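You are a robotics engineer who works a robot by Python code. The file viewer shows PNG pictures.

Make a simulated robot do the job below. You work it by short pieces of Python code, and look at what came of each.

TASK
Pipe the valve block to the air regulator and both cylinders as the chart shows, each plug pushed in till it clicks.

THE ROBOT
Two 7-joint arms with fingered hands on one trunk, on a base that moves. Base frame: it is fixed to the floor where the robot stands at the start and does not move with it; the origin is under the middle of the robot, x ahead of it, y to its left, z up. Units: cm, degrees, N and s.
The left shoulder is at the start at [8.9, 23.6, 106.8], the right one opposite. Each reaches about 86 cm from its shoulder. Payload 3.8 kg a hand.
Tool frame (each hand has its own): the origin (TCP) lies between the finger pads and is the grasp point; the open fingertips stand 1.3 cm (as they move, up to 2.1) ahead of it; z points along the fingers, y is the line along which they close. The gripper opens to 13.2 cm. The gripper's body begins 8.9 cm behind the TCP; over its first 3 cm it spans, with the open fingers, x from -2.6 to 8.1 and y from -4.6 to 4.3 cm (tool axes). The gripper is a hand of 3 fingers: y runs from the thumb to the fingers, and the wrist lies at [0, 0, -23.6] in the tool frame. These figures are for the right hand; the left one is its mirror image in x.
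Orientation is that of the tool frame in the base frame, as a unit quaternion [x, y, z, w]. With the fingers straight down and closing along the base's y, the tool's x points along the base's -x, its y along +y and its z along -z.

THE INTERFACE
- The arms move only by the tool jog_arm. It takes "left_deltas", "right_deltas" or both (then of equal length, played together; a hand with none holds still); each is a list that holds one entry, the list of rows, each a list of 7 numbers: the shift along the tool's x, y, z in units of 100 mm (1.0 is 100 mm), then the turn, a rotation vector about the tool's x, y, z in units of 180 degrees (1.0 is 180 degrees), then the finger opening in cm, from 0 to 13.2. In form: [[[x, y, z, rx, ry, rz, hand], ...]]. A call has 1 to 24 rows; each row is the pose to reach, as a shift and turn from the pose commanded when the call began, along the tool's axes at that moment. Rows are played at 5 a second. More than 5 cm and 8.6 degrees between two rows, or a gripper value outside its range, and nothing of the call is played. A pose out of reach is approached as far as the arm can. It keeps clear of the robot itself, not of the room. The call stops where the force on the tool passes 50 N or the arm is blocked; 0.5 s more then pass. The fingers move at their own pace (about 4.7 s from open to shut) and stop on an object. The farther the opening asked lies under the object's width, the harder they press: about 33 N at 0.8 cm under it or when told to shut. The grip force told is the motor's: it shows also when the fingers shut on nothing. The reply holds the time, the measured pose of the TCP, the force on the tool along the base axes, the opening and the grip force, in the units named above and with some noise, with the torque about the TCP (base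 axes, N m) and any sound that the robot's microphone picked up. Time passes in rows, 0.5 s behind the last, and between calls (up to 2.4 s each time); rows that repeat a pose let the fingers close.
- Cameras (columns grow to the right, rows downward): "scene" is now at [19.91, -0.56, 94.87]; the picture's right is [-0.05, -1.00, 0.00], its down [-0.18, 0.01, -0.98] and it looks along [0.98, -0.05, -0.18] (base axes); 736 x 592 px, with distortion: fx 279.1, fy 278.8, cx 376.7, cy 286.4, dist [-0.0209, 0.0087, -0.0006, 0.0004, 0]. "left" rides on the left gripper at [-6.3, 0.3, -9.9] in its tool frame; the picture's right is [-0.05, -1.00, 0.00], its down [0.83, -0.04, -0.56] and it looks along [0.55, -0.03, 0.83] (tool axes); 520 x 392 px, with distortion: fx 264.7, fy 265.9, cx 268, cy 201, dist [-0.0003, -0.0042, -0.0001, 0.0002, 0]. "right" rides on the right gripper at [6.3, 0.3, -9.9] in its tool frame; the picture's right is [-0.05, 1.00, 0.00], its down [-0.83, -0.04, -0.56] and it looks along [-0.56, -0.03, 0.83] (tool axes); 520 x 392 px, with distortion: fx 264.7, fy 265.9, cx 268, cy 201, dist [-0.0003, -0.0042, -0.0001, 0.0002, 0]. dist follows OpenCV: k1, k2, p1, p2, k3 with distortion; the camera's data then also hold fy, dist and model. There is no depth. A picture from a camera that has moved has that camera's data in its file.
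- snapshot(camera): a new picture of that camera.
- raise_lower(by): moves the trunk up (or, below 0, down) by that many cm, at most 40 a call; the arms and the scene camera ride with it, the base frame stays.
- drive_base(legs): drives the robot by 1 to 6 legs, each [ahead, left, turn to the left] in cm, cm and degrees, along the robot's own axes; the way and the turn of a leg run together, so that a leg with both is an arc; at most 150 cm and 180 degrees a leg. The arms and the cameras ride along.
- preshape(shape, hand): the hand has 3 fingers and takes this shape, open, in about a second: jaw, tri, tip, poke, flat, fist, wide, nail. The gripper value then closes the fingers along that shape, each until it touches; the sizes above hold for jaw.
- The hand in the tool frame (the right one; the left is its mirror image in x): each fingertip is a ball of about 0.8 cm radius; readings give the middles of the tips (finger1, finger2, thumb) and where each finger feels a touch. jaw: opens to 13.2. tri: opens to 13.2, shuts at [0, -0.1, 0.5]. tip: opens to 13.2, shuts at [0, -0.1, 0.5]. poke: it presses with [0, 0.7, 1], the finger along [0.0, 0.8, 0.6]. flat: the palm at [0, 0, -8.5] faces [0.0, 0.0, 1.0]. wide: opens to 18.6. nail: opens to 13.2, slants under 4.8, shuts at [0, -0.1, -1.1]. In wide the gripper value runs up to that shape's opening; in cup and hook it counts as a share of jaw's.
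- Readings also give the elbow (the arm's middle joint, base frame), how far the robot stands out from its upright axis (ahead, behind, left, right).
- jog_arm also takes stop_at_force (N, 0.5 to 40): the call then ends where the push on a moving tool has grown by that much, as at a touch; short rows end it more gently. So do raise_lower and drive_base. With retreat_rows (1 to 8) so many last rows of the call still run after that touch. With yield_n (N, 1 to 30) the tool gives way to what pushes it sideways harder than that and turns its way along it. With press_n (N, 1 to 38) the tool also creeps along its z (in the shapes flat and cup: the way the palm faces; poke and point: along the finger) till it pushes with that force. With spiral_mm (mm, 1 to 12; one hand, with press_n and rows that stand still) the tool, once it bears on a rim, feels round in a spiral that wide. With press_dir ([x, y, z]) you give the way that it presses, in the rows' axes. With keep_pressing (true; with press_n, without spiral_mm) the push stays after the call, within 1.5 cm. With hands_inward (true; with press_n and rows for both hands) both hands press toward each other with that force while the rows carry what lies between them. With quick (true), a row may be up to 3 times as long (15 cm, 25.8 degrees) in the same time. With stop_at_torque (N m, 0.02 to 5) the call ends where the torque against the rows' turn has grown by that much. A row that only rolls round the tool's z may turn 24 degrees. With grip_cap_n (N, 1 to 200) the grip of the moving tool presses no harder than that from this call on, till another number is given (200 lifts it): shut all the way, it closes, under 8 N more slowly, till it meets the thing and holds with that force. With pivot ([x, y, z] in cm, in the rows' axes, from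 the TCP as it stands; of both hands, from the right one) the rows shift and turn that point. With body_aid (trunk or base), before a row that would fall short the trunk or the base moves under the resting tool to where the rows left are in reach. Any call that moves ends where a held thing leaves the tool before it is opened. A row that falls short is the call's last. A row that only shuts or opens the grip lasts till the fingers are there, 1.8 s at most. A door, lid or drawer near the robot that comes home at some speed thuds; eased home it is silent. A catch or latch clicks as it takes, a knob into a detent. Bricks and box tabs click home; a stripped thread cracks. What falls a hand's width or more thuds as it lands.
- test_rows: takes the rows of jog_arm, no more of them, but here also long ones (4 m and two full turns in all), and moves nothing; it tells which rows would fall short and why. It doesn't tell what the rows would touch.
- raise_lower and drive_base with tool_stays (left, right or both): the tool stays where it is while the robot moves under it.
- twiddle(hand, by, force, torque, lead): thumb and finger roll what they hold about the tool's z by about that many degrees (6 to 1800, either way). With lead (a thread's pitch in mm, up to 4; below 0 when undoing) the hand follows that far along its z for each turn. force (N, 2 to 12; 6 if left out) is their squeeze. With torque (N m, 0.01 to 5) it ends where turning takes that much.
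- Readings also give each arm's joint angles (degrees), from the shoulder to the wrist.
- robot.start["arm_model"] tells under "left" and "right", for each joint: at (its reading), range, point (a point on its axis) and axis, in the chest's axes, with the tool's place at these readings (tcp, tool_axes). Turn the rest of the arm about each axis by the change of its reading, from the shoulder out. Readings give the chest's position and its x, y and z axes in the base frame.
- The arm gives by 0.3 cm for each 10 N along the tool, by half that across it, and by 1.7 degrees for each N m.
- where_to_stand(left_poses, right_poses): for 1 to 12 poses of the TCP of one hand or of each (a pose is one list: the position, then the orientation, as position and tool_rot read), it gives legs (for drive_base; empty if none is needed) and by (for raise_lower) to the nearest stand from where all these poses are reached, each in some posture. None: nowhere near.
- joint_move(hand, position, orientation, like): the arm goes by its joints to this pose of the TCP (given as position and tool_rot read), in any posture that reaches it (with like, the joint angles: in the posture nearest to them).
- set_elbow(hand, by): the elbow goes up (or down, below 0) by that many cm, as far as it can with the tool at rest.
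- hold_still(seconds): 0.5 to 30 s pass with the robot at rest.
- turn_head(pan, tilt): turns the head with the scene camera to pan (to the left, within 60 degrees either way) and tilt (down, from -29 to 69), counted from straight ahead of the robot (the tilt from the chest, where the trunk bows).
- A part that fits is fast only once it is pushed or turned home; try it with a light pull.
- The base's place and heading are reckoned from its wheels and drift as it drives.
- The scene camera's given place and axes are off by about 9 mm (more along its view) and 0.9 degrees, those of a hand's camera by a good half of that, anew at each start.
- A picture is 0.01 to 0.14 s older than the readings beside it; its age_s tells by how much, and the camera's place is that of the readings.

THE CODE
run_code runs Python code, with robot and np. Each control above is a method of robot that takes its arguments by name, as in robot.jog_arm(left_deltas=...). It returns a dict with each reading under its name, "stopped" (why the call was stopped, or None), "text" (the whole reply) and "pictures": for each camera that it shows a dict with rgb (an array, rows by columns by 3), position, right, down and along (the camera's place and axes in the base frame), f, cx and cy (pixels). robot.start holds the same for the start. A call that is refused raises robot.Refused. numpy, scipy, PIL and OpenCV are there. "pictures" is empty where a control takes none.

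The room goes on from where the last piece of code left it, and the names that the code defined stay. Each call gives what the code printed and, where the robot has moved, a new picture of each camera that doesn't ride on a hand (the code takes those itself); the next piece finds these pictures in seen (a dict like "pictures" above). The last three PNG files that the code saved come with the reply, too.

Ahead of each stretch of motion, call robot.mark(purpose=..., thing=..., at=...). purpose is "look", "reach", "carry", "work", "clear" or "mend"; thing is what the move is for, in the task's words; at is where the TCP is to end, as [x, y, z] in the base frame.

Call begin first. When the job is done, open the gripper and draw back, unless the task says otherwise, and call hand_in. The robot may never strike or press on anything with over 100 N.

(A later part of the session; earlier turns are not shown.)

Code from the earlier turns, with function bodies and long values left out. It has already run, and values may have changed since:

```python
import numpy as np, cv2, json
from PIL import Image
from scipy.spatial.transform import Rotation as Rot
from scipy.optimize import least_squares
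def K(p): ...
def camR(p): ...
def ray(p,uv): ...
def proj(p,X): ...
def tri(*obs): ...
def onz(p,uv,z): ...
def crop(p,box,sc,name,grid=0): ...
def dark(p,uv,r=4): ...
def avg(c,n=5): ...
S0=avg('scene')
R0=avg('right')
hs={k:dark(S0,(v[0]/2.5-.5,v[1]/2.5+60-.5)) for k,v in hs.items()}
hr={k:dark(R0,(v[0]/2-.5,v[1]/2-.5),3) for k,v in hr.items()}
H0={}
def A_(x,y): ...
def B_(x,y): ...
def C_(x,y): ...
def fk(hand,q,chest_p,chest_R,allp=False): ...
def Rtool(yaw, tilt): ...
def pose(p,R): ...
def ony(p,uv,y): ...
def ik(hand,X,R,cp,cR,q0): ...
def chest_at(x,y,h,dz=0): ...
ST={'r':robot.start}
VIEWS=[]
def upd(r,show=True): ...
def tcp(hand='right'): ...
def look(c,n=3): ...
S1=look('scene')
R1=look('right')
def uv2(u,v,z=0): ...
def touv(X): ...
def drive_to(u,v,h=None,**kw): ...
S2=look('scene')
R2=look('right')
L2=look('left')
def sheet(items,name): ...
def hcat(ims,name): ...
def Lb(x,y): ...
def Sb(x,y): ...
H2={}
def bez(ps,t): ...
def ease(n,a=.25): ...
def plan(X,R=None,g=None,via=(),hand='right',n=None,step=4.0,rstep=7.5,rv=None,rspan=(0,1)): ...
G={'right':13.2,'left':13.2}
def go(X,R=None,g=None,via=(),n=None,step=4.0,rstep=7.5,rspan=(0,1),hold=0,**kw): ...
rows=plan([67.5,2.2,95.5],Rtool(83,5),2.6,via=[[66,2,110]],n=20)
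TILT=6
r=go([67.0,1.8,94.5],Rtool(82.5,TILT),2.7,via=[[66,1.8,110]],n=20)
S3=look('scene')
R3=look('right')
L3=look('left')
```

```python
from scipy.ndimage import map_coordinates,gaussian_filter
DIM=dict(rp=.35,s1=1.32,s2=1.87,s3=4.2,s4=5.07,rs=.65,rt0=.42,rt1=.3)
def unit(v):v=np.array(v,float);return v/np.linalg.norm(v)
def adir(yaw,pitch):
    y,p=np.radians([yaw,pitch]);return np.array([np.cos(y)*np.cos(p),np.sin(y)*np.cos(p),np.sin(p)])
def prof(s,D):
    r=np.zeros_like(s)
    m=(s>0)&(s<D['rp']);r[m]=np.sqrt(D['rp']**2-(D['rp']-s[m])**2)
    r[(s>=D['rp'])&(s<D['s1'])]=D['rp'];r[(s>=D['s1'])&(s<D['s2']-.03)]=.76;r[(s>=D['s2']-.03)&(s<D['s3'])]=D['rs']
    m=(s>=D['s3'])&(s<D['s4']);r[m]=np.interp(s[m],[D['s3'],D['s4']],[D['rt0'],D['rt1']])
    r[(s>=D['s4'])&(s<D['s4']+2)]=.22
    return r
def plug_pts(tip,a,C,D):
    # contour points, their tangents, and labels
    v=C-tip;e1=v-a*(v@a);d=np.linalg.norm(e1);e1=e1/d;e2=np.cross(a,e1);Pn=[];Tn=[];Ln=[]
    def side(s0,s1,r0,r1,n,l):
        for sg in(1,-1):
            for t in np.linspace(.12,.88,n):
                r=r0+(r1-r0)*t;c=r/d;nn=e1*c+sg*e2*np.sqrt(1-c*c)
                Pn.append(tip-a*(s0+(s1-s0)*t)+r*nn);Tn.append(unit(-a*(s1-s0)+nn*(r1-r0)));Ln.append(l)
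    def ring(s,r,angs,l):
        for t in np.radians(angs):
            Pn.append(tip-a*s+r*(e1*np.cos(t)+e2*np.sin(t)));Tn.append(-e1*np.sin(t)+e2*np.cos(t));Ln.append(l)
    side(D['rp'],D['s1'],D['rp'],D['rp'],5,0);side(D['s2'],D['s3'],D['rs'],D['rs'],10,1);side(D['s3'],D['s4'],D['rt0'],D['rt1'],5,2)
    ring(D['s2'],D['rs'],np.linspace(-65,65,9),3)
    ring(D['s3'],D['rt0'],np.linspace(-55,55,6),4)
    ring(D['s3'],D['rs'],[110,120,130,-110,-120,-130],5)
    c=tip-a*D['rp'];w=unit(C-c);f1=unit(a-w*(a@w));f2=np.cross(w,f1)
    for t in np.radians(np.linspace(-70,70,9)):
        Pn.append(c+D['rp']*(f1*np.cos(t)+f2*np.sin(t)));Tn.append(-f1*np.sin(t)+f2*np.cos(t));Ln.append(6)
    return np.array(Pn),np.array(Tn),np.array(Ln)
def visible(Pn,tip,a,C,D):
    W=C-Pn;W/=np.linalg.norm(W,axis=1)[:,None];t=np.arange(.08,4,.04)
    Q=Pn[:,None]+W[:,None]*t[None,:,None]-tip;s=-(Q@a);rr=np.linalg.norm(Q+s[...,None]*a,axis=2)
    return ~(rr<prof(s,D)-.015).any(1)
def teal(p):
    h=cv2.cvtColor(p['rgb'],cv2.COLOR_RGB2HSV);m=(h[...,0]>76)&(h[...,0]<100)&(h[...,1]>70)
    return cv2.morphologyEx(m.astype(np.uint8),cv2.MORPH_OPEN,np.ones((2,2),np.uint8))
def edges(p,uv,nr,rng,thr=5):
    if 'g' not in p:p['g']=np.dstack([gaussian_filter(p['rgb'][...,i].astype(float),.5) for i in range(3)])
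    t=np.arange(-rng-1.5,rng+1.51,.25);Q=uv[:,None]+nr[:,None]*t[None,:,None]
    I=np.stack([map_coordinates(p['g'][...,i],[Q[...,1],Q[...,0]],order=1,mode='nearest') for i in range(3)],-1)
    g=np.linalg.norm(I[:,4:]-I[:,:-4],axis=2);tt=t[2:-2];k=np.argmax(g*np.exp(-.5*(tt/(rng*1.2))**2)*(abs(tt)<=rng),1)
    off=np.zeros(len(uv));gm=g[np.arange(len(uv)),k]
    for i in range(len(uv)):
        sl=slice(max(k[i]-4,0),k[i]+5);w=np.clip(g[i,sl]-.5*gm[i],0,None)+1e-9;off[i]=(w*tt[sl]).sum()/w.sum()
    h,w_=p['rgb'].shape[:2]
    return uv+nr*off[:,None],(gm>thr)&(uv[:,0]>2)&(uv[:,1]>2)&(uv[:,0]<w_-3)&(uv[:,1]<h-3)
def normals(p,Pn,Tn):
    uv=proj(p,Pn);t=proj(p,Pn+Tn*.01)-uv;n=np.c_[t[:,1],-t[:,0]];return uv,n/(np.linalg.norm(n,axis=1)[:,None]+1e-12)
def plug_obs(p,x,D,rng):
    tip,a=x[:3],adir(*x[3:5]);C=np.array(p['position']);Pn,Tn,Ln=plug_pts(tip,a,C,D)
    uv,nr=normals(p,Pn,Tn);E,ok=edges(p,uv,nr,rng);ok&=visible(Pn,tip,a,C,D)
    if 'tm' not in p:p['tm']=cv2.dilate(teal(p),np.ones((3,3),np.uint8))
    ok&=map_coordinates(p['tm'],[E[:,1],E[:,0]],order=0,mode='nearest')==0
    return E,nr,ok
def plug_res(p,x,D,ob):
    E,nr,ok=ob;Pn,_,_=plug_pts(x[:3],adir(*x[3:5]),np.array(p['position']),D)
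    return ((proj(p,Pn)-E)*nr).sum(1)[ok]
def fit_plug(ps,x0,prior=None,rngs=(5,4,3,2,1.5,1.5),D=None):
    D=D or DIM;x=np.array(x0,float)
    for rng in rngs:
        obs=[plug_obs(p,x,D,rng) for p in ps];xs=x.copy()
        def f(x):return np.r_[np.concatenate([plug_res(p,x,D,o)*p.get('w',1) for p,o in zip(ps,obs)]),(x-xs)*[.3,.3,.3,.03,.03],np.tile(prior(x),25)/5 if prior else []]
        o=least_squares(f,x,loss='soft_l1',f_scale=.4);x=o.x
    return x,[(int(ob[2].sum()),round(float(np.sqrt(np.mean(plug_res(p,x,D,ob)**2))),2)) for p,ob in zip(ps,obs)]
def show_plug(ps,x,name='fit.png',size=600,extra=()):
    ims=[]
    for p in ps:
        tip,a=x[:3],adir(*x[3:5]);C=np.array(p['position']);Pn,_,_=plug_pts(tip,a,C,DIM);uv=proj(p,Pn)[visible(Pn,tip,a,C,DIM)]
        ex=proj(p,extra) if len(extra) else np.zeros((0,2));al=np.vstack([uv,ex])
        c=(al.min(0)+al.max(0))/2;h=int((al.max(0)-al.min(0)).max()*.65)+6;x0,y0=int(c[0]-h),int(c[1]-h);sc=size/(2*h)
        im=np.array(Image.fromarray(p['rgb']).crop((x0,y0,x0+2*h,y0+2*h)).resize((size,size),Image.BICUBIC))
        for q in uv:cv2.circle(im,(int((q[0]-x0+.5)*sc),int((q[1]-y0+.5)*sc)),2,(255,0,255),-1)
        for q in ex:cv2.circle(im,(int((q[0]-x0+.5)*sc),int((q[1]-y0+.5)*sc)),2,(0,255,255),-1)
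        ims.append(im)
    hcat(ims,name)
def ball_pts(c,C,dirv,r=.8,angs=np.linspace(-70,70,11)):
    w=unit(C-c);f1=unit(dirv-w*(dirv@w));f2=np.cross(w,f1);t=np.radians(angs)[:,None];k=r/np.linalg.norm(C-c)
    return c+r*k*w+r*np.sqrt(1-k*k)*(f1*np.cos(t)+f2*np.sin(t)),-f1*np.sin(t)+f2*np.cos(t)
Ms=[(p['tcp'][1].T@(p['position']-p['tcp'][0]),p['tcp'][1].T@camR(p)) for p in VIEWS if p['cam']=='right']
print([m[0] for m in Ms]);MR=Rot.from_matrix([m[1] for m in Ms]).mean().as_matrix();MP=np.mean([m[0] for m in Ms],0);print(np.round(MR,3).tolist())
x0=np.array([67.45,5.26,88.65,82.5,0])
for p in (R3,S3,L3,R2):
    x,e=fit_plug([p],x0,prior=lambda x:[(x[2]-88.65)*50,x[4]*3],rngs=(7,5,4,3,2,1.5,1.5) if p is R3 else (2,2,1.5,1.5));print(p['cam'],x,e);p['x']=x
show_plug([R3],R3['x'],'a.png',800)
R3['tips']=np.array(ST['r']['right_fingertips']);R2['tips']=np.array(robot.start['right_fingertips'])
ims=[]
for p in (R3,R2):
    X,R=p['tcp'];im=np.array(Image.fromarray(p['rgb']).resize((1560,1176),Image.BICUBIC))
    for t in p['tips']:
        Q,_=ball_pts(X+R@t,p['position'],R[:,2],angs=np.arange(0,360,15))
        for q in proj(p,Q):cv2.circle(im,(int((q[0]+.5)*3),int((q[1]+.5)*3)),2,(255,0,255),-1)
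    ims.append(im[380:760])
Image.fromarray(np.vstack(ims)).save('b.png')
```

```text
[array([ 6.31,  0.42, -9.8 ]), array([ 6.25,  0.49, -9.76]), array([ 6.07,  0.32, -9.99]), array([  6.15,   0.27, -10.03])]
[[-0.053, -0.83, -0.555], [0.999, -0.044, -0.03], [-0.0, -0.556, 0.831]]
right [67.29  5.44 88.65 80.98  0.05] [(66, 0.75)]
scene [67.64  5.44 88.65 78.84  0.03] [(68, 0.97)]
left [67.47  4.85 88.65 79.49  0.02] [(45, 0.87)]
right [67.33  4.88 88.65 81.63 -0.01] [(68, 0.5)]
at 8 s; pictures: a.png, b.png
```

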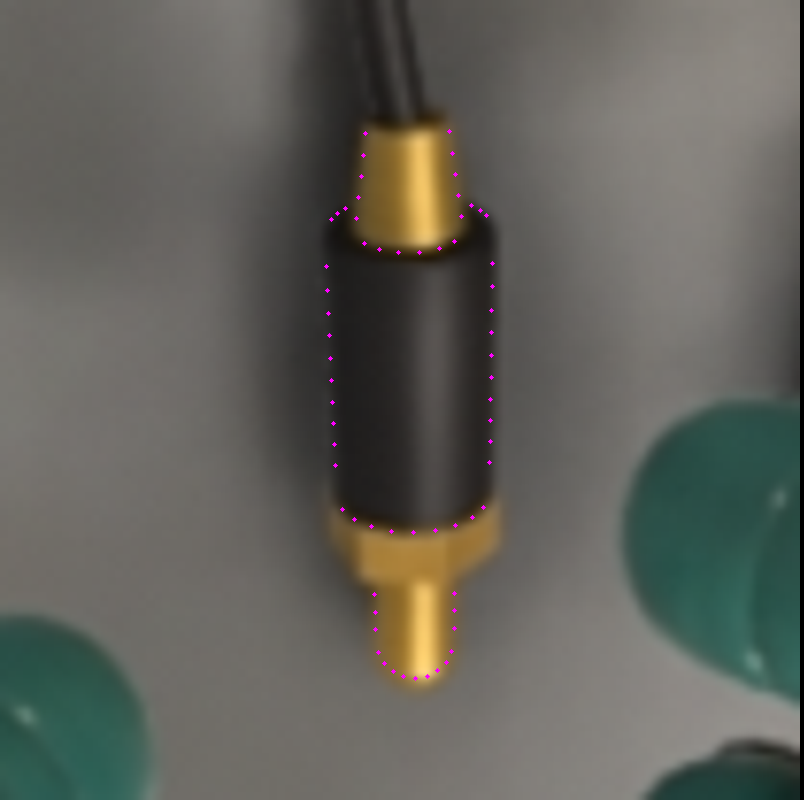

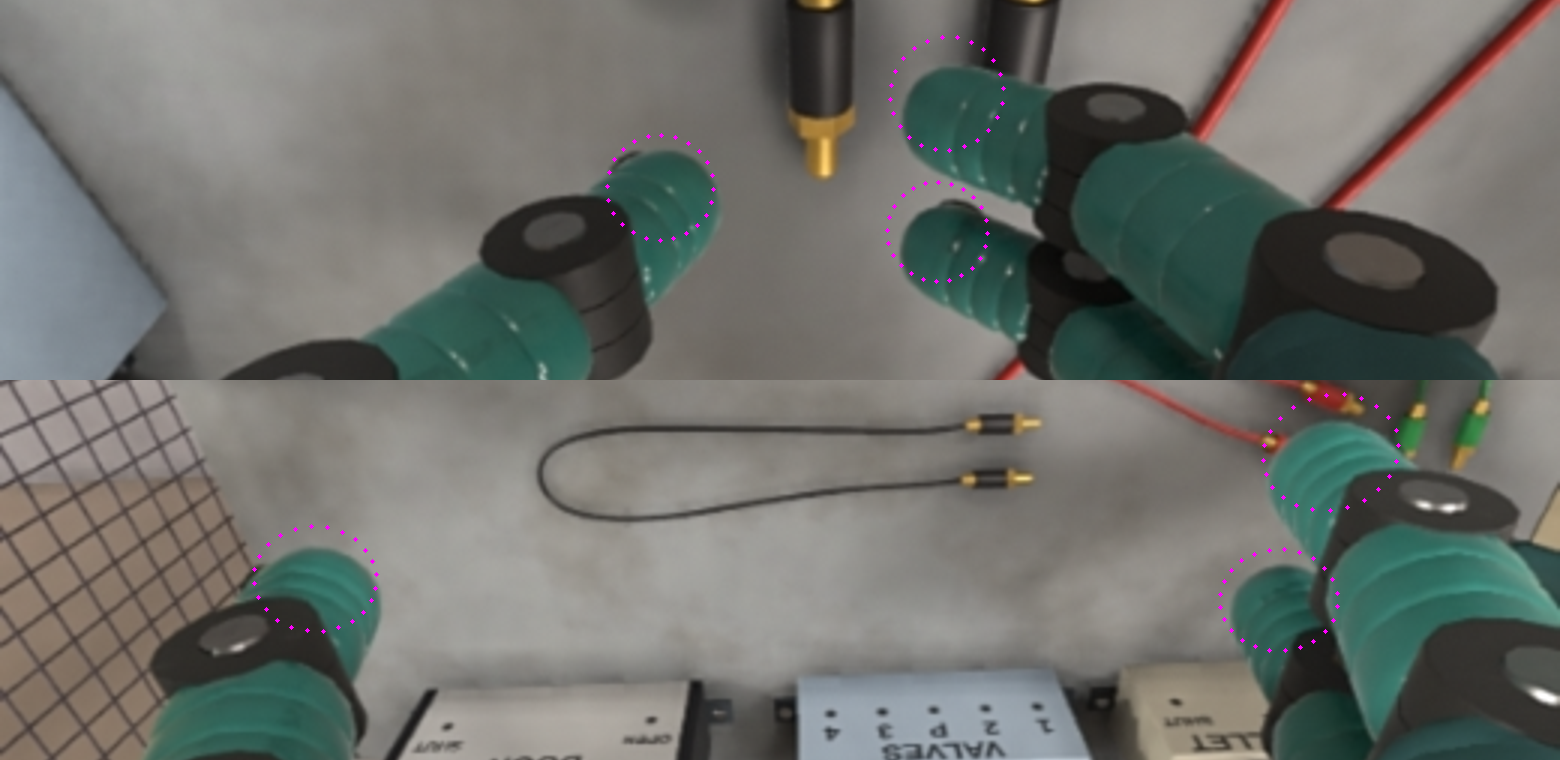

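```python
def chan(p,mode):
    k='g'+mode
    if k not in p:
        a=p['rgb'].astype(float)
        if mode=='rgb':c=np.sqrt(a+4)*20
        elif mode=='brass':
            y=(a[...,0]*.6+a[...,1]*.4-a[...,2])/(a.mean(2)+25);c=(np.clip(y,-.3,.62)*100)[...,None]
        p[k]=np.dstack([gaussian_filter(c[...,i],.5) for i in range(c.shape[2])])
    return p[k]
def edges(p,uv,nr,rng,thr=5,mode='rgb'):
    im=chan(p,mode)
    t=np.arange(-rng-1.5,rng+1.51,.25);Q=uv[:,None]+nr[:,None]*t[None,:,None]
    I=np.stack([map_coordinates(im[...,i],[Q[...,1],Q[...,0]],order=1,mode='nearest') for i in range(im.shape[2])],-1)
    g=np.linalg.norm(I[:,4:]-I[:,:-4],axis=2);tt=t[2:-2];k=np.argmax(g*np.exp(-.5*(tt/(rng*1.2))**2)*(abs(tt)<=rng),1)
    off=np.zeros(len(uv));gm=g[np.arange(len(uv)),k]
    for i in range(len(uv)):
        sl=slice(max(k[i]-6,0),k[i]+7);w=np.clip(g[i,sl]-.5*gm[i],0,None)+1e-9;off[i]=(w*tt[sl]).sum()/w.sum()
    h,w_=p['rgb'].shape[:2]
    return uv+nr*off[:,None],(gm>thr)&(uv[:,0]>2)&(uv[:,1]>2)&(uv[:,0]<w_-3)&(uv[:,1]<h-3)
def plug_obs(p,x,D,rng):
    tip,a=x[:3],adir(*x[3:5]);C=np.array(p['position']);Pn,Tn,Ln=plug_pts(tip,a,C,D)
    uv,nr=normals(p,Pn,Tn);E,ok=edges(p,uv,nr,rng);m=np.isin(Ln,(0,2,6))
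    E[m],ok[m]=edges(p,uv[m],nr[m],rng,mode='brass');ok&=visible(Pn,tip,a,C,D)
    if 'tm' not in p:p['tm']=cv2.dilate(teal(p),np.ones((3,3),np.uint8))
    ok&=map_coordinates(p['tm'],[E[:,1],E[:,0]],order=0,mode='nearest')==0
    return E,nr,ok
k1x=np.array([63.53,5.85,88.65,81.5,0])
PL={'k2':x0.copy(),'k1':k1x,'r1':np.array([66.3,27,88.65,50,0]),'r2':np.array([70.2,25.2,88.65,48,0])}
for nme,a,b in (('r1',(209,44),(256,69.5)),):
    t=onz(L2,a,88.75);q=onz(L2,b,88.75);PL[nme]=np.r_[t,np.degrees(np.arctan2(*(t-q)[1::-1])),0];print(PL[nme])
POBS=[]
def init_from(p,a,b,z=88.65):
    t=onz(p,a,z);q=onz(p,b,z);return np.r_[t,np.degrees(np.arctan2(*(t-q)[1::-1])),0]
for nme,p,xi in [('k2',R3,R3['x']),('k2',S2,init_from(S2,Sb(1113,195),Sb(1655,188))),('k2',L2,init_from(L2,Lb(240,143),Lb(725,185))),('k2',R2,init_from(R2,(344,159),(320.5,159.7))),
    ('k1',S2,init_from(S2,Sb(1010,528),Sb(1635,520))),('k1',L2,init_from(L2,Lb(78,574),Lb(523,610))),('k1',R2,init_from(R2,(346.5,141),(322,141.5))),
    ('r1',L2,PL['r1']),('r1',S2,init_from(S2,(48,464),(86,481))),('r1',R2,init_from(R2,(454,136.5),(433,128.5))),('r1',R3,init_from(R3,(312,331),(333,307)))]:
    x,e=fit_plug([p],xi,prior=lambda x:[(x[2]-88.65)*50,x[4]*3],rngs=(2,2,1.5,1.5));print(nme,p['cam'],x,e);POBS.append((nme,p,x))
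ims=[]
for nme,p,x in POBS:
    show_plug([p],x,'/tmp/t.bmp',300);ims.append(np.array(Image.open('/tmp/t.bmp')))
ims.append(ims[-1]*0)
Image.fromarray(np.vstack([np.hstack(ims[:6]),np.hstack(ims[6:])])).save('a.png')
```

```text
[66.79 27.11 88.75 59.22  0.  ]
k2 right [67.28  5.45 88.65 80.98  0.09] [(66, 0.53)]
k2 scene [67.62  5.46 88.65 79.64  0.04] [(70, 0.4)]
k2 left [67.44  5.2  88.65 80.29  0.02] [(45, 0.48)]
k2 right [67.34  4.94 88.65 81.59  0.02] [(68, 0.42)]
k1 scene [63.73  6.08 88.65 79.53  0.02] [(68, 0.41)]
k1 left [63.5   5.88 88.65 80.36  0.01] [(45, 0.36)]
k1 right [63.39  5.56 88.65 81.32  0.01] [(68, 0.41)]
r1 left [66.79 27.11 88.65 58.6   0.01] [(70, 0.41)]
r1 scene [66.81 27.02 88.65 58.11  0.09] [(58, 0.59)]
r1 right [66.41 26.73 88.65 59.27  0.04] [(64, 0.62)]
r1 right [66.46 27.8  88.65 58.7   0.07] [(62, 0.69)]
at 8 s; pictures: a.png
```

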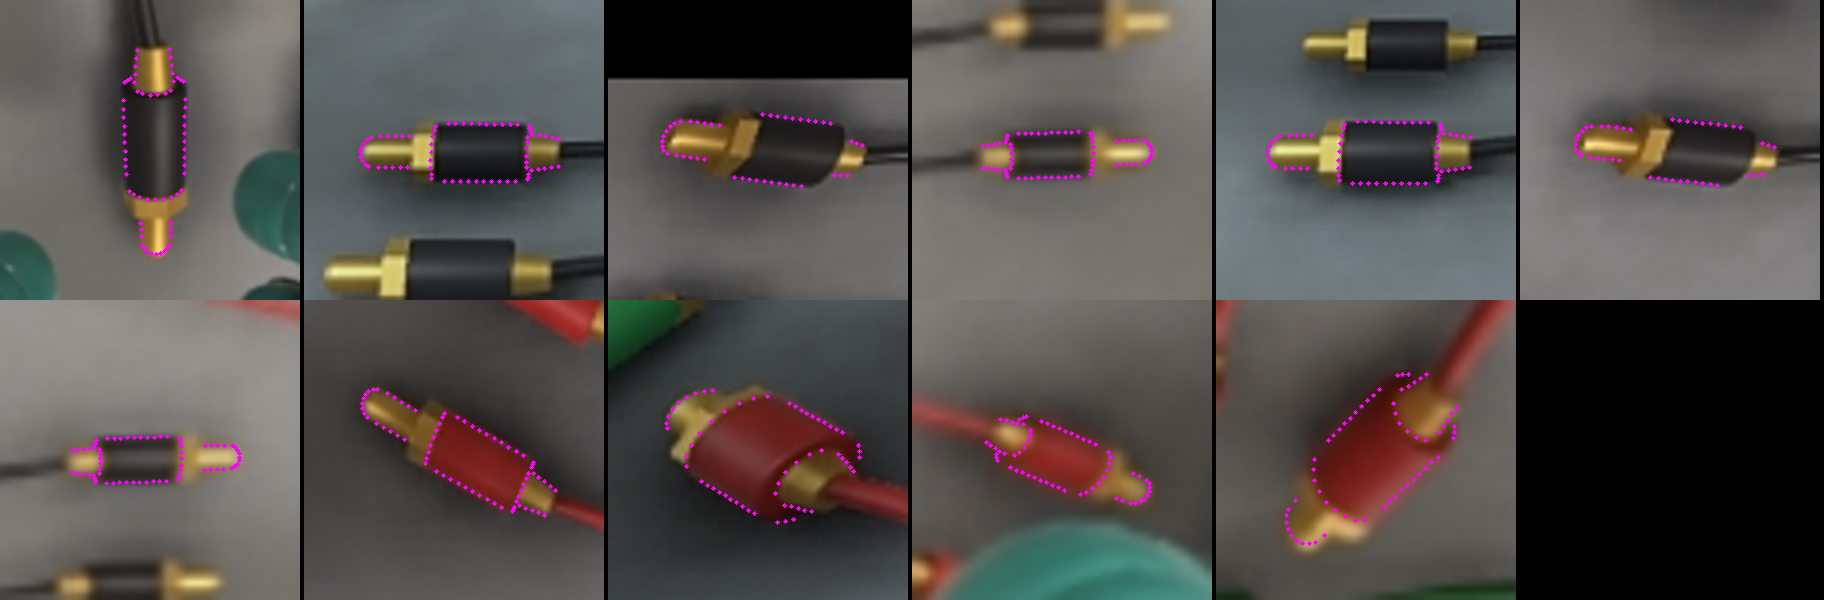

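```python
MP=np.array([6.3,.3,-9.9])
def corr(p,c):
    q=dict(p);R=camR(p.get('raw',p));pos=np.array(p.get('raw',p)['position'])
    R2_=R@Rot.from_rotvec(np.radians(c[3:6])).as_matrix()
    q['position']=pos+R@c[:3];q['right'],q['down'],q['along']=R2_.T;q['raw']=p.get('raw',p);return q
def tool_of(p):
    p=p.get('raw',p);R=camR(p)@MR.T;return np.array(p['position'])-R@MP,R
BALL=[];ims=[]
for p in (R3,R2):
    X,R=tool_of(p);im=np.array(Image.fromarray(p['rgb']).resize((1560,1176),Image.BICUBIC))
    for i,t in enumerate(p['tips']):
        dv=R@(np.array([0,-.7*np.sign(t[1]),.7]) if p is R3 else np.array([0,0,1.]));z=np.array([.1,.28,.74]);Rc=camR(p)
        an=np.linspace(-75,75,21) if p is R3 else np.linspace(-60,60,21)
        bp=lambda z:ball_pts(X+R@t+Rc[:,:2]@z[:2],p['position'],dv,z[2],an)
        for rng in (5,3,2,1.5):
            uv,nr=normals(p,*bp(z));E,ok=edges(p,uv,nr,rng)
            o=least_squares(lambda z:np.r_[((proj(p,bp(z)[0])-E)*nr).sum(1)[ok],(z[2]-.76)*5],z,loss='soft_l1',f_scale=.3);z=o.x
        print(i,z,np.std(o.fun).round(2));BALL.append((p,t,proj(p,X+R@t+Rc[:,:2]@z[:2])[0]))
        for q in proj(p,bp(z)[0]):cv2.circle(im,(int((q[0]+.5)*3),int((q[1]+.5)*3)),2,(255,0,255),-1)
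    ims.append(im[380:760])
Image.fromarray(np.vstack(ims)).save('b.png')
HN=['air','copen','cshut','1','2','P','3','4','dopen','dshut']
HOBS=[]
for k in HN:
    HOBS.append((k,S0,hs[k],0))
    if k in H0:HOBS+=[(k,R0,hr[k],0),(k,S1,dark(S1,proj(S1,H0[k])[0]),0),(k,R1,dark(R1,proj(R1,H0[k])[0],3),0)]
    if k in H2:HOBS+=[(k,S2,dark(S2,proj(S2,H2[k])[0],5),1),(k,R2,dark(R2,proj(R2,H2[k])[0],3),1)]
HOBS+=[('air',S2,dark(S2,(132,333),5),1),('copen',S2,dark(S2,(207,332),5),1),('air',S1,dark(S1,(220,298),4),0)]
PE=[(n,p,plug_obs(p,x,DIM,1.5)) for n,p,x in POBS]
DK=['rp','s2','s3','rs','rt0','rt1']
def unpack(z):
    C={'right':z[:6],'scene':z[6:12],'left':z[12:18]};D=dict(DIM);D.update(dict(zip(DK,z[45:51])))
    pl={n:np.r_[z[34+3*i:36+3*i],z[43],z[36+3*i],z[44]] for i,n in enumerate(['k2','k1','r1'])}
    a=np.radians(z[21]);Hh={k:np.array([z[22]*np.cos(a)-v*np.sin(a),z[22]*np.sin(a)+v*np.cos(a),z[23]]) for k,v in zip(HN,z[24:34])}
    return C,z[18:21],Hh,pl,D
def fba(z,parts=False):
    C,dr,Hh,pl,D=unpack(z);Rz=Rot.from_euler('z',dr[2],degrees=True).as_matrix()
    a=np.concatenate([proj(corr(p,C[p['cam']]),Hh[k] if st else Rz@Hh[k]+[dr[0],dr[1],0])[0]-uv for k,p,uv,st in HOBS])/.25
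    b=np.concatenate([plug_res(corr(p,C[p['cam']]),pl[n],D,ob) for n,p,ob in PE])/1.0
    c=np.concatenate([(proj(corr(p,C['right']),tool_of(p)[0]+tool_of(p)[1]@t)[0]-uv)/(1. if p is R3 else 2.) for p,t,uv in BALL])
    d=np.r_[z[:6]/.3,z[6:12]/.55,z[12:18]/.3,dr/.5,z[44]/1]
    return (a,b,c,d) if parts else np.r_[a,b,c,d]
z0=np.r_[np.zeros(21),-7.1,84,92.7,[44.5,32.8,25.2,14.6,10.6,6.5,2.5,-1.6,-16,-32.6],67.45,5.3,81,63.5,5.85,81,66.7,27.1,58.6,88.65,0,[DIM[k] for k in DK]]
o=least_squares(fba,z0,loss='soft_l1');ZB=o.x;CAL,dr,HB,pl,D=unpack(ZB)
print([np.std(a).round(2) for a in fba(ZB,True)]);print(CAL,dr,ZB[21:34],pl,{k:round(v,3) for k,v in D.items()},fba(ZB,True)[2],sep='\n')
print('sd',np.sqrt(np.diag(np.linalg.inv(o.jac.T@o.jac))))
print(tool_of(R3)[0],R3['tcp'][0])
```

```text
0 [0.12 0.16 0.74] 0.2
1 [0.26 0.12 0.82] 0.36
2 [0.06 0.06 0.82] 0.34
0 [0.02 0.09 0.74] 0.38
1 [0.12 0.01 0.74] 0.11
2 [-0.05  0.18  0.84] 0.16
[np.float64(0.8), np.float64(0.41), np.float64(1.28), np.float64(0.74)]
{'right': array([-0.17, -0.12,  0.1 ,  0.06,  0.46,  0.41]), 'scene': array([ 0.33, -0.38, -0.68, -0.06,  0.08, -0.01]), 'left': array([-0.08,  0.26,  0.04, -0.1 ,  0.42, -0.23])}
[0.09 0.02 0.03]
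[ -8.53  83.08  93.13  46.59  34.87  27.25  16.53  12.52   8.51   4.5    0.5  -13.52 -29.54]
{'k2': array([67.26,  5.21, 88.9 , 80.98,  1.32]), 'k1': array([63.32,  5.85, 88.9 , 80.83,  1.32]), 'r1': array([66.47, 27.07, 88.9 , 58.66,  1.32])}
{'rp': np.float64(0.374), 's1': 1.32, 's2': np.float64(1.887), 's3': np.float64(4.163), 's4': 5.07, 'rs': np.float64(0.65), 'rt0': np.float64(0.451), 'rt1': np.float64(0.316)}
[-0.95 -1.33 -3.57 -0.11 -0.07  1.89  0.82 -0.3  -0.23  0.64  0.25  0.04]
sd [0.04 0.04 0.07 0.08 0.1  0.17 0.08 0.08 0.07 0.07 0.2  0.05 0.21 0.15 0.14 0.3  0.34 0.25 0.05 0.15 0.09 0.22 0.09 0.1  0.31 0.28 0.27 0.26 0.26 0.25 0.25
 0.25 0.26 0.28 0.03 0.07 0.36 0.04 0.06 0.49 0.08 0.11 0.4  0.1  0.39 0.01 0.02 0.03 0.01 0.02 0.02]
[67.02  1.85 94.44] [66.98  1.71 94.29]
at 8 s; pictures: b.png
```

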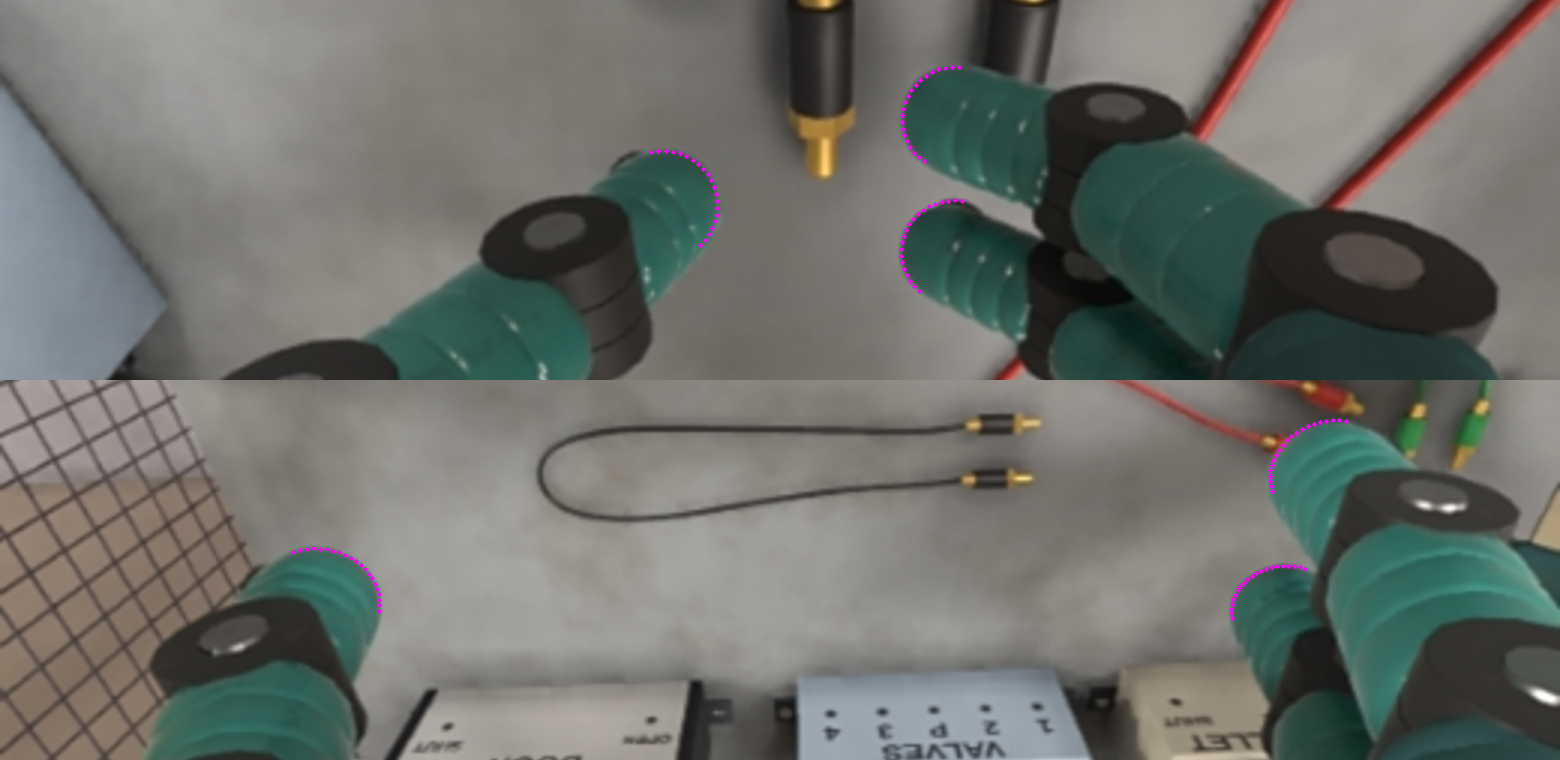

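```python
DIM.update(D);TH=float(ZB[21]);TILT=5;SG=3.42
def tcp(hand='right'):
    if hand=='right':
        if ST.get('tt')!=ST['r']['time']:
            ST['tc']=tool_of(robot.snapshot(camera='right')['pictures']['right']);ST['tt']=ST['r']['time']
        return ST['tc'][0].copy(),ST['tc'][1].copy()
    r=ST['r'];return np.array(r[hand+'_position'],float),Rot.from_quat(r[hand+'_tool_rot']).as_matrix()
def look(c,n=3):
    p=avg(c,n);p['cam']=c;p['tcp']=tool_of(p) if c=='right' else tcp();p['base']=ST['r']['robot x, y, heading'];p['tips']=np.array(ST['r']['right_fingertips']);VIEWS.append(p)
    return corr(p,CAL[c])
def ypr(R):
    return (Rot.from_matrix(R)*Rot.from_quat([0,1,0,0]).inv()).as_euler('ZYX',degrees=True)*[1,-1,1]
def rows_to(pts,Rs=None,g=None):
    p0,R0_=tcp();rows=[]
    for i,p in enumerate(pts):
        w=np.zeros(3) if Rs is None else Rot.from_matrix(R0_.T@(Rs if isinstance(Rs,np.ndarray) else Rs[i])).as_rotvec()
        gi=G['right'] if g is None else (g[i] if hasattr(g,'__len__') else g)
        rows.append([*map(float,R0_.T@(np.array(p)-p0)/10),*map(float,w/np.pi),float(gi)])
    return rows
def jog(rows,**kw):
    r=robot.jog_arm(right_deltas=[rows],**kw);G['right']=rows[-1][6];upd(r);X,R=tcp();print('   tcp',X,'ypr',ypr(R));return r
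def rel(x,T=None):
    X,R=T or tcp();a=R.T@adir(*x[3:5]);return R.T@(x[:3]-X),a
x=pl['k2'];Xg=x[:3]-SG*adir(x[3],0);Rg=Rtool(x[3],TILT);Xg=Xg+0.08*Rg[:,1]
rows=plan([Xg[0],Xg[1],90.0],Rg,2.4,n=9)+rows_to([[Xg[0],Xg[1],z] for z in np.arange(89.92,89.3,-.08)],Rg,2.4)
r=jog(rows,stop_at_force=2.5)
print(r['right_fingertips'])
R4=look('right');S4=look('scene');L4=look('left')
x,e=fit_plug([R4],pl['k2']);print(x,e,rel(x));x,e=fit_plug([R4],pl['k2'],prior=lambda x:[(x[2]-88.9)*50,(x[4]-1.3)*3]);print(x,e,rel(x))
show_plug([R4,S4,L4],x,'a.png')
```

```text
t 12.8 stop: stopped in row 17 (right hand): the force on the tool changed by as much as was asked; the commanded pose now lies on the row's line, as far along as the tool got pos [66.62, 1.7, 89.6] F [-1.5, 0.1, 2.4] M [-0.04, 0.07, 0.0] gap 2.39 grip 0.2
    right_touch [[1.65, 1.89, 1.5], None, None]
    right joints allow a turn about the tool's z of [290.0, -60.0]
    stopped in row 17 (right hand) the force on the tool changed by as much as was asked; the commanded pose now lies on the row's line, as far along as the tool got
   tcp [66.46  2.01 89.6 ] ypr [81.17  5.38  0.19]
[[1.17, 2.0, 0.5], [-1.25, 2.03, 0.52], [0.09, -2.09, 0.42]]
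[67.17  5.39 88.82 81.48  2.47] [(64, 0.34)] (array([-3.35, -0.19,  1.11]), array([-1.  ,  0.01,  0.05]))
[67.16  5.28 88.9  81.37  1.36] [(64, 0.39)] (array([-3.25, -0.19,  1.02]), array([-1.  ,  0.  ,  0.07]))
at 13 s; pictures: scene, a.png
```

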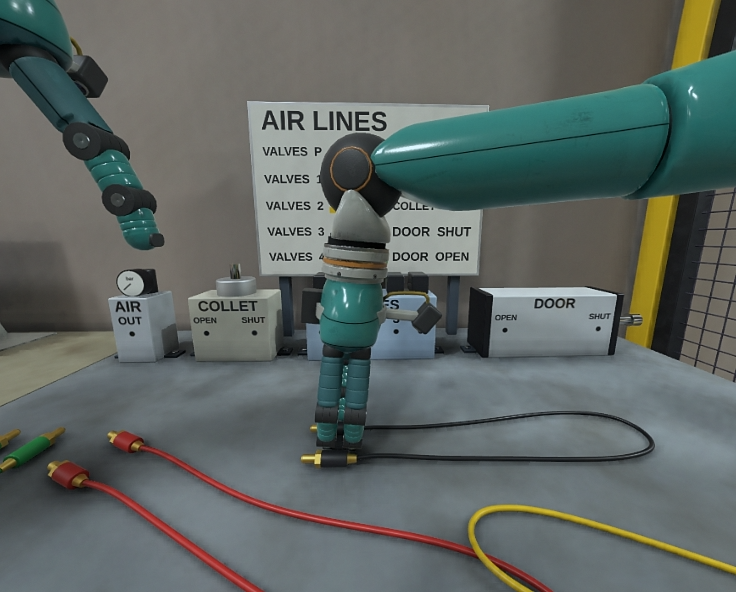

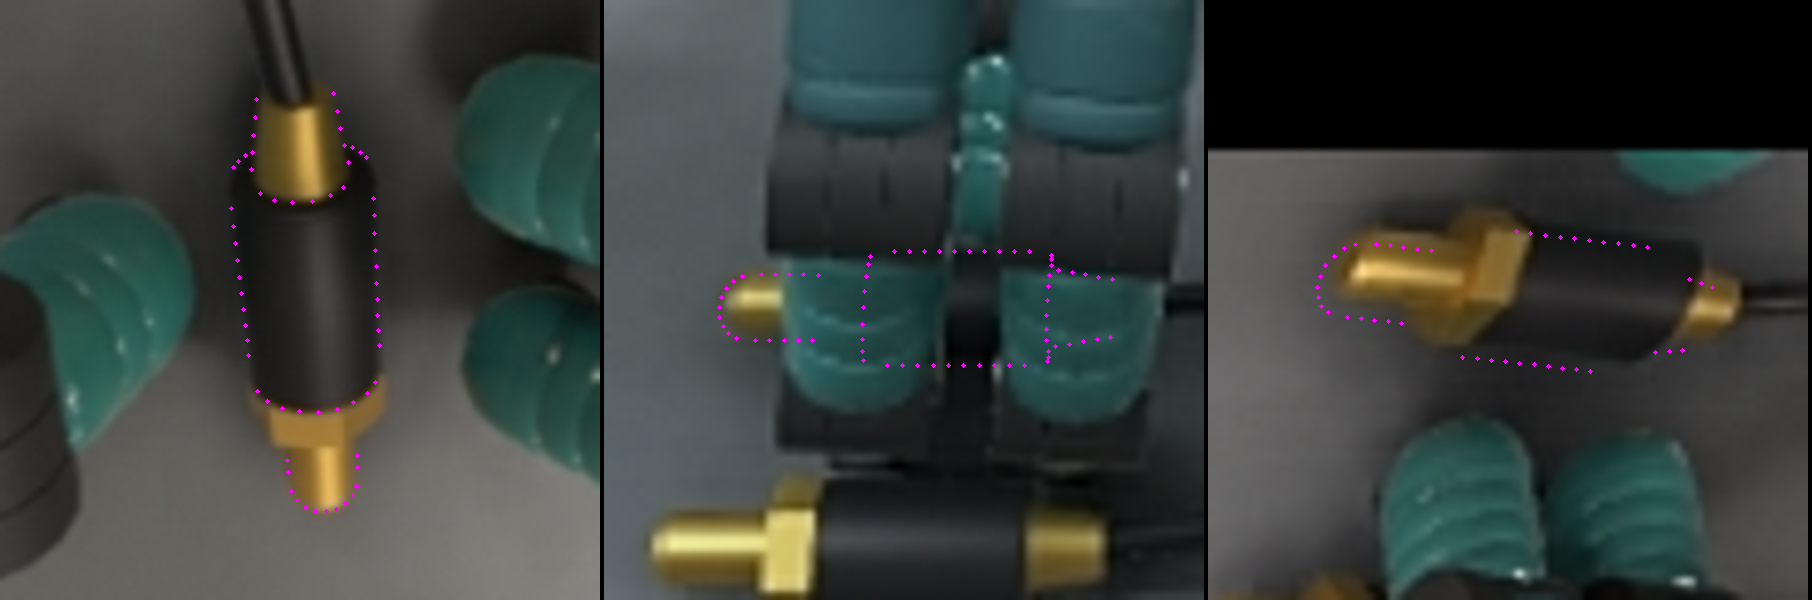

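```python
r=jog([[0,0,0,0,0,0,0.5]],grip_cap_n=20)
print(r['right_fingertips'])
R5=look('right');S5=look('scene');L5=look('left')
x,e=fit_plug([R5],x);print(x,e,rel(x))
show_plug([R5,S5,L5],x,'a.png')
```

```text
t 14.1 stop: None pos [66.63, 1.7, 89.6] F [0.3, 0.2, 2.9] M [0.03, 0.03, 0.03] gap 0.81 grip 4.9
    left_mean force [-0.09, -0.13, 0.11]
    right_mean force [-0.74, -0.26, 2.28]
    right_touch [[0.72, 0.74, 0.71], [-1.16, 0.64, 0.77], [0.03, -0.72, 0.71]]
    right joints allow a turn about the tool's z of [290.0, -60.0]
   tcp [66.48  2.02 89.61] ypr [81.2   5.47  0.09]
[[1.24, 1.19, 0.53], [-1.15, 1.2, 0.53], [0.0, -1.24, 0.39]]
[67.34  5.81 88.45 77.33  5.62] [(46, 0.84)] (array([-3.75, -0.28,  1.52]), array([-1.  , -0.07, -0.  ]))
at 14 s; pictures: scene, a.png
```

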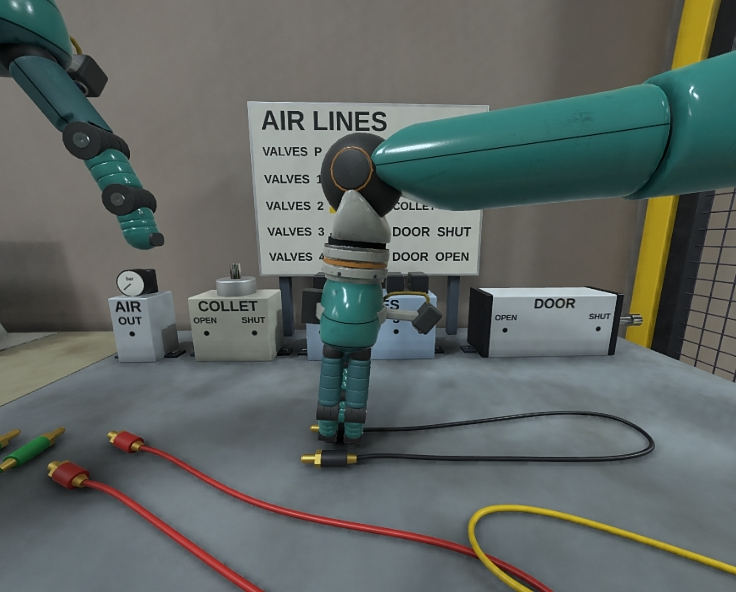

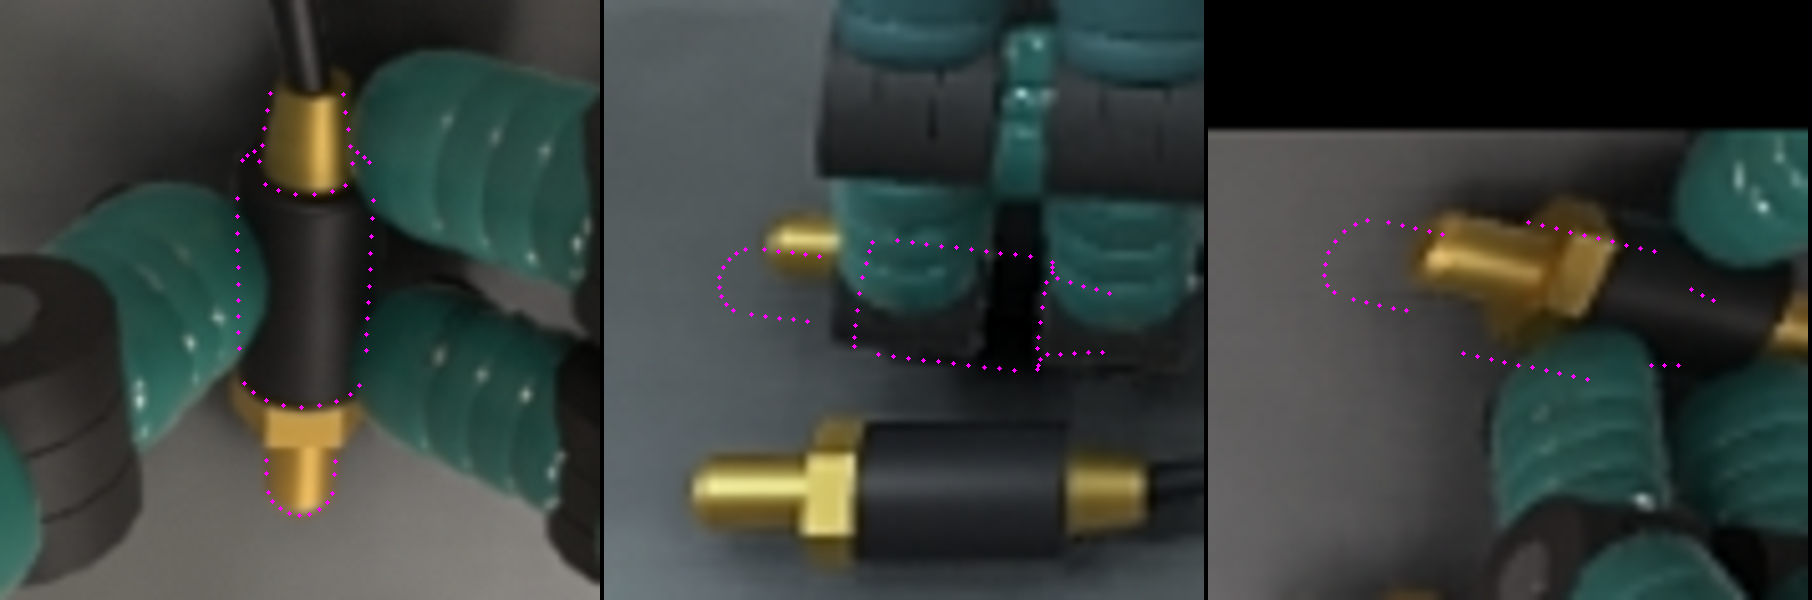

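```python
robot.mark(purpose='carry',thing='black hose plug to DOOR SHUT',at=[74,-41,94])
X,R=tcp()
rows=[[0,0,0,0,0,0,0.0]]*3+plan(X+[0,0,2.5],g=0.0,n=5)
r=jog(rows,grip_cap_n=20)
print(r['right_fingertips'])
R6=look('right');S6=look('scene');L6=look('left')
def absx(t,a,T=None):
    X,R=T or tcp();a=R@unit(a);return np.r_[X+R@np.array(t),np.degrees(np.arctan2(a[1],a[0])),np.degrees(np.arcsin(a[2]))]
x=absx([-3.35,-.28,1.1],[-1,-.07,.05])
show_plug([R6,S6,L6],x,'a.png')
```

```text
t 16.1 stop: stopped in row 8 (right hand): the held thing left the tool; the commanded pose is now the measured one pos [66.64, 1.7, 92.11] F [-0.7, -0.5, 0.1] M [0.01, -0.01, 0.04] gap 0.05 grip 0.0
    right joints allow a turn about the tool's z of [280.0, -60.0]
    stopped in row 8 (right hand) the held thing left the tool; the commanded pose is now the measured one
   tcp [66.75  1.89 92.15] ypr [81.14  5.46  0.11]
[[1.14, 0.85, 0.51], [-1.24, 0.61, 0.5], [0.03, -0.92, 0.48]]
at 16 s; pictures: scene, a.png
```

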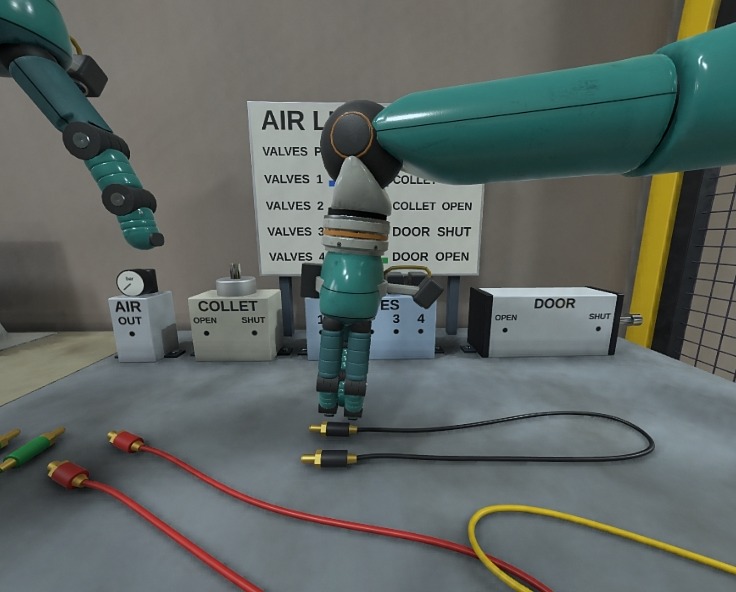

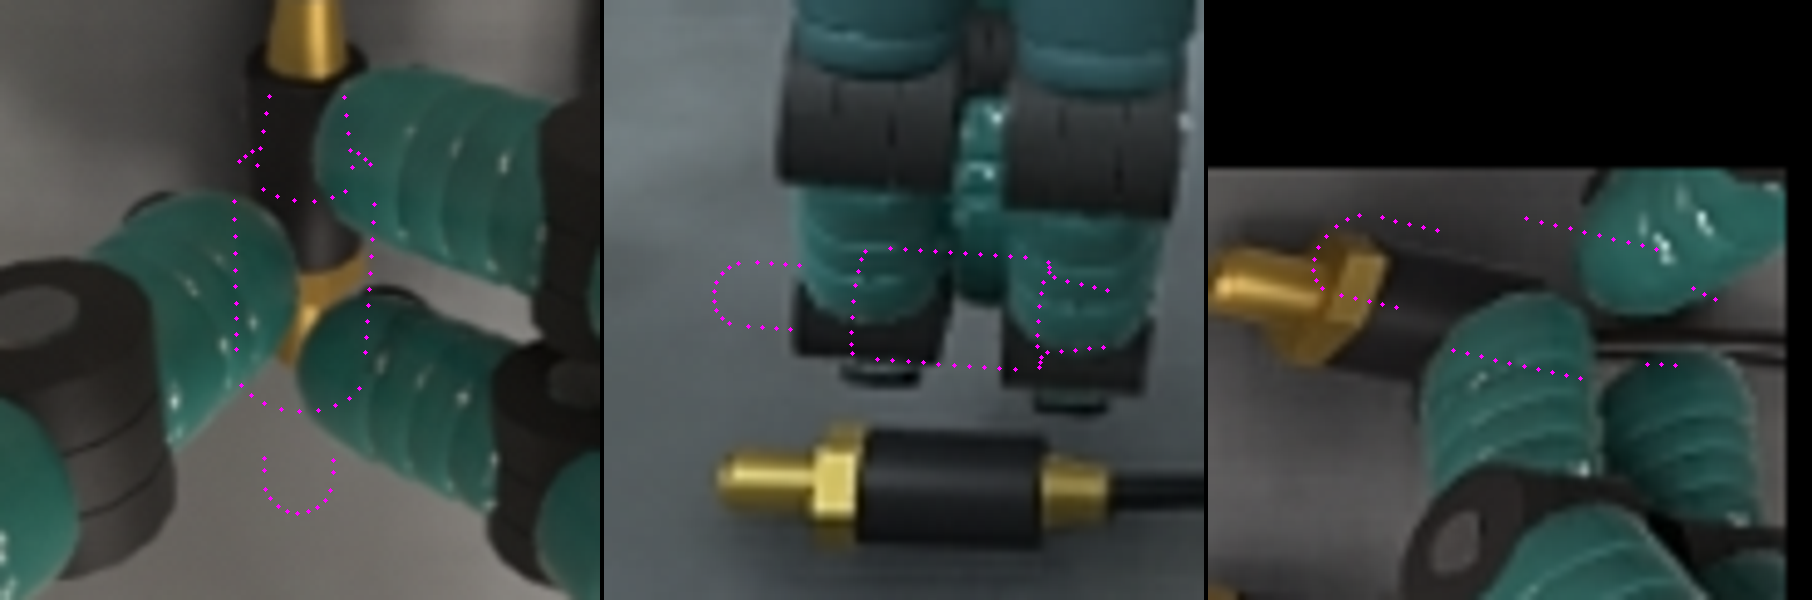

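```python
robot.mark(purpose='mend',thing='black hose plug',at=[66.7,1.9,89])
r=upd(robot.preshape(shape='nail',hand='right'));print(r['right_fingertips'])
G['right']=r['right_finger_gap']
X,R=tcp()
r=jog(plan(X+[0,0,-0.8],g=2.4,n=18 if G['right']>8 else 5))
print(r['right_fingertips'])
R7=look('right');S7=look('scene');L7=look('left')
Image.fromarray(R7['rgb']).resize((1300,980),Image.BICUBIC).save('r.png')
sheet([(S7,(290,350,400,480),6),(L7,(420,0,520,120),6)],'a.png')
```

```text
t 17.0 stop: None pos [66.64, 1.7, 92.13] F [-0.5, -1.2, 0.2] M [0.0, -0.02, -0.01] gap 12.32 grip 0.1
[[1.19, 6.99, 0.64], [-1.16, 6.6, 0.81], [0.01, -7.08, 0.64]]
t 22.8 stop: None pos [66.61, 1.75, 91.23] F [-0.7, -0.5, -0.7] M [-0.01, -0.01, 0.0] gap 2.42 grip 0.0
    right joints allow a turn about the tool's z of [280.0, -60.0]
   tcp [66.63  1.88 91.19] ypr [81.14  5.44  0.02]
[[1.21, 2.02, -1.06], [-1.16, 2.04, -1.1], [-0.01, -2.07, -1.2]]
at 23 s; pictures: scene, r.png, a.png
```

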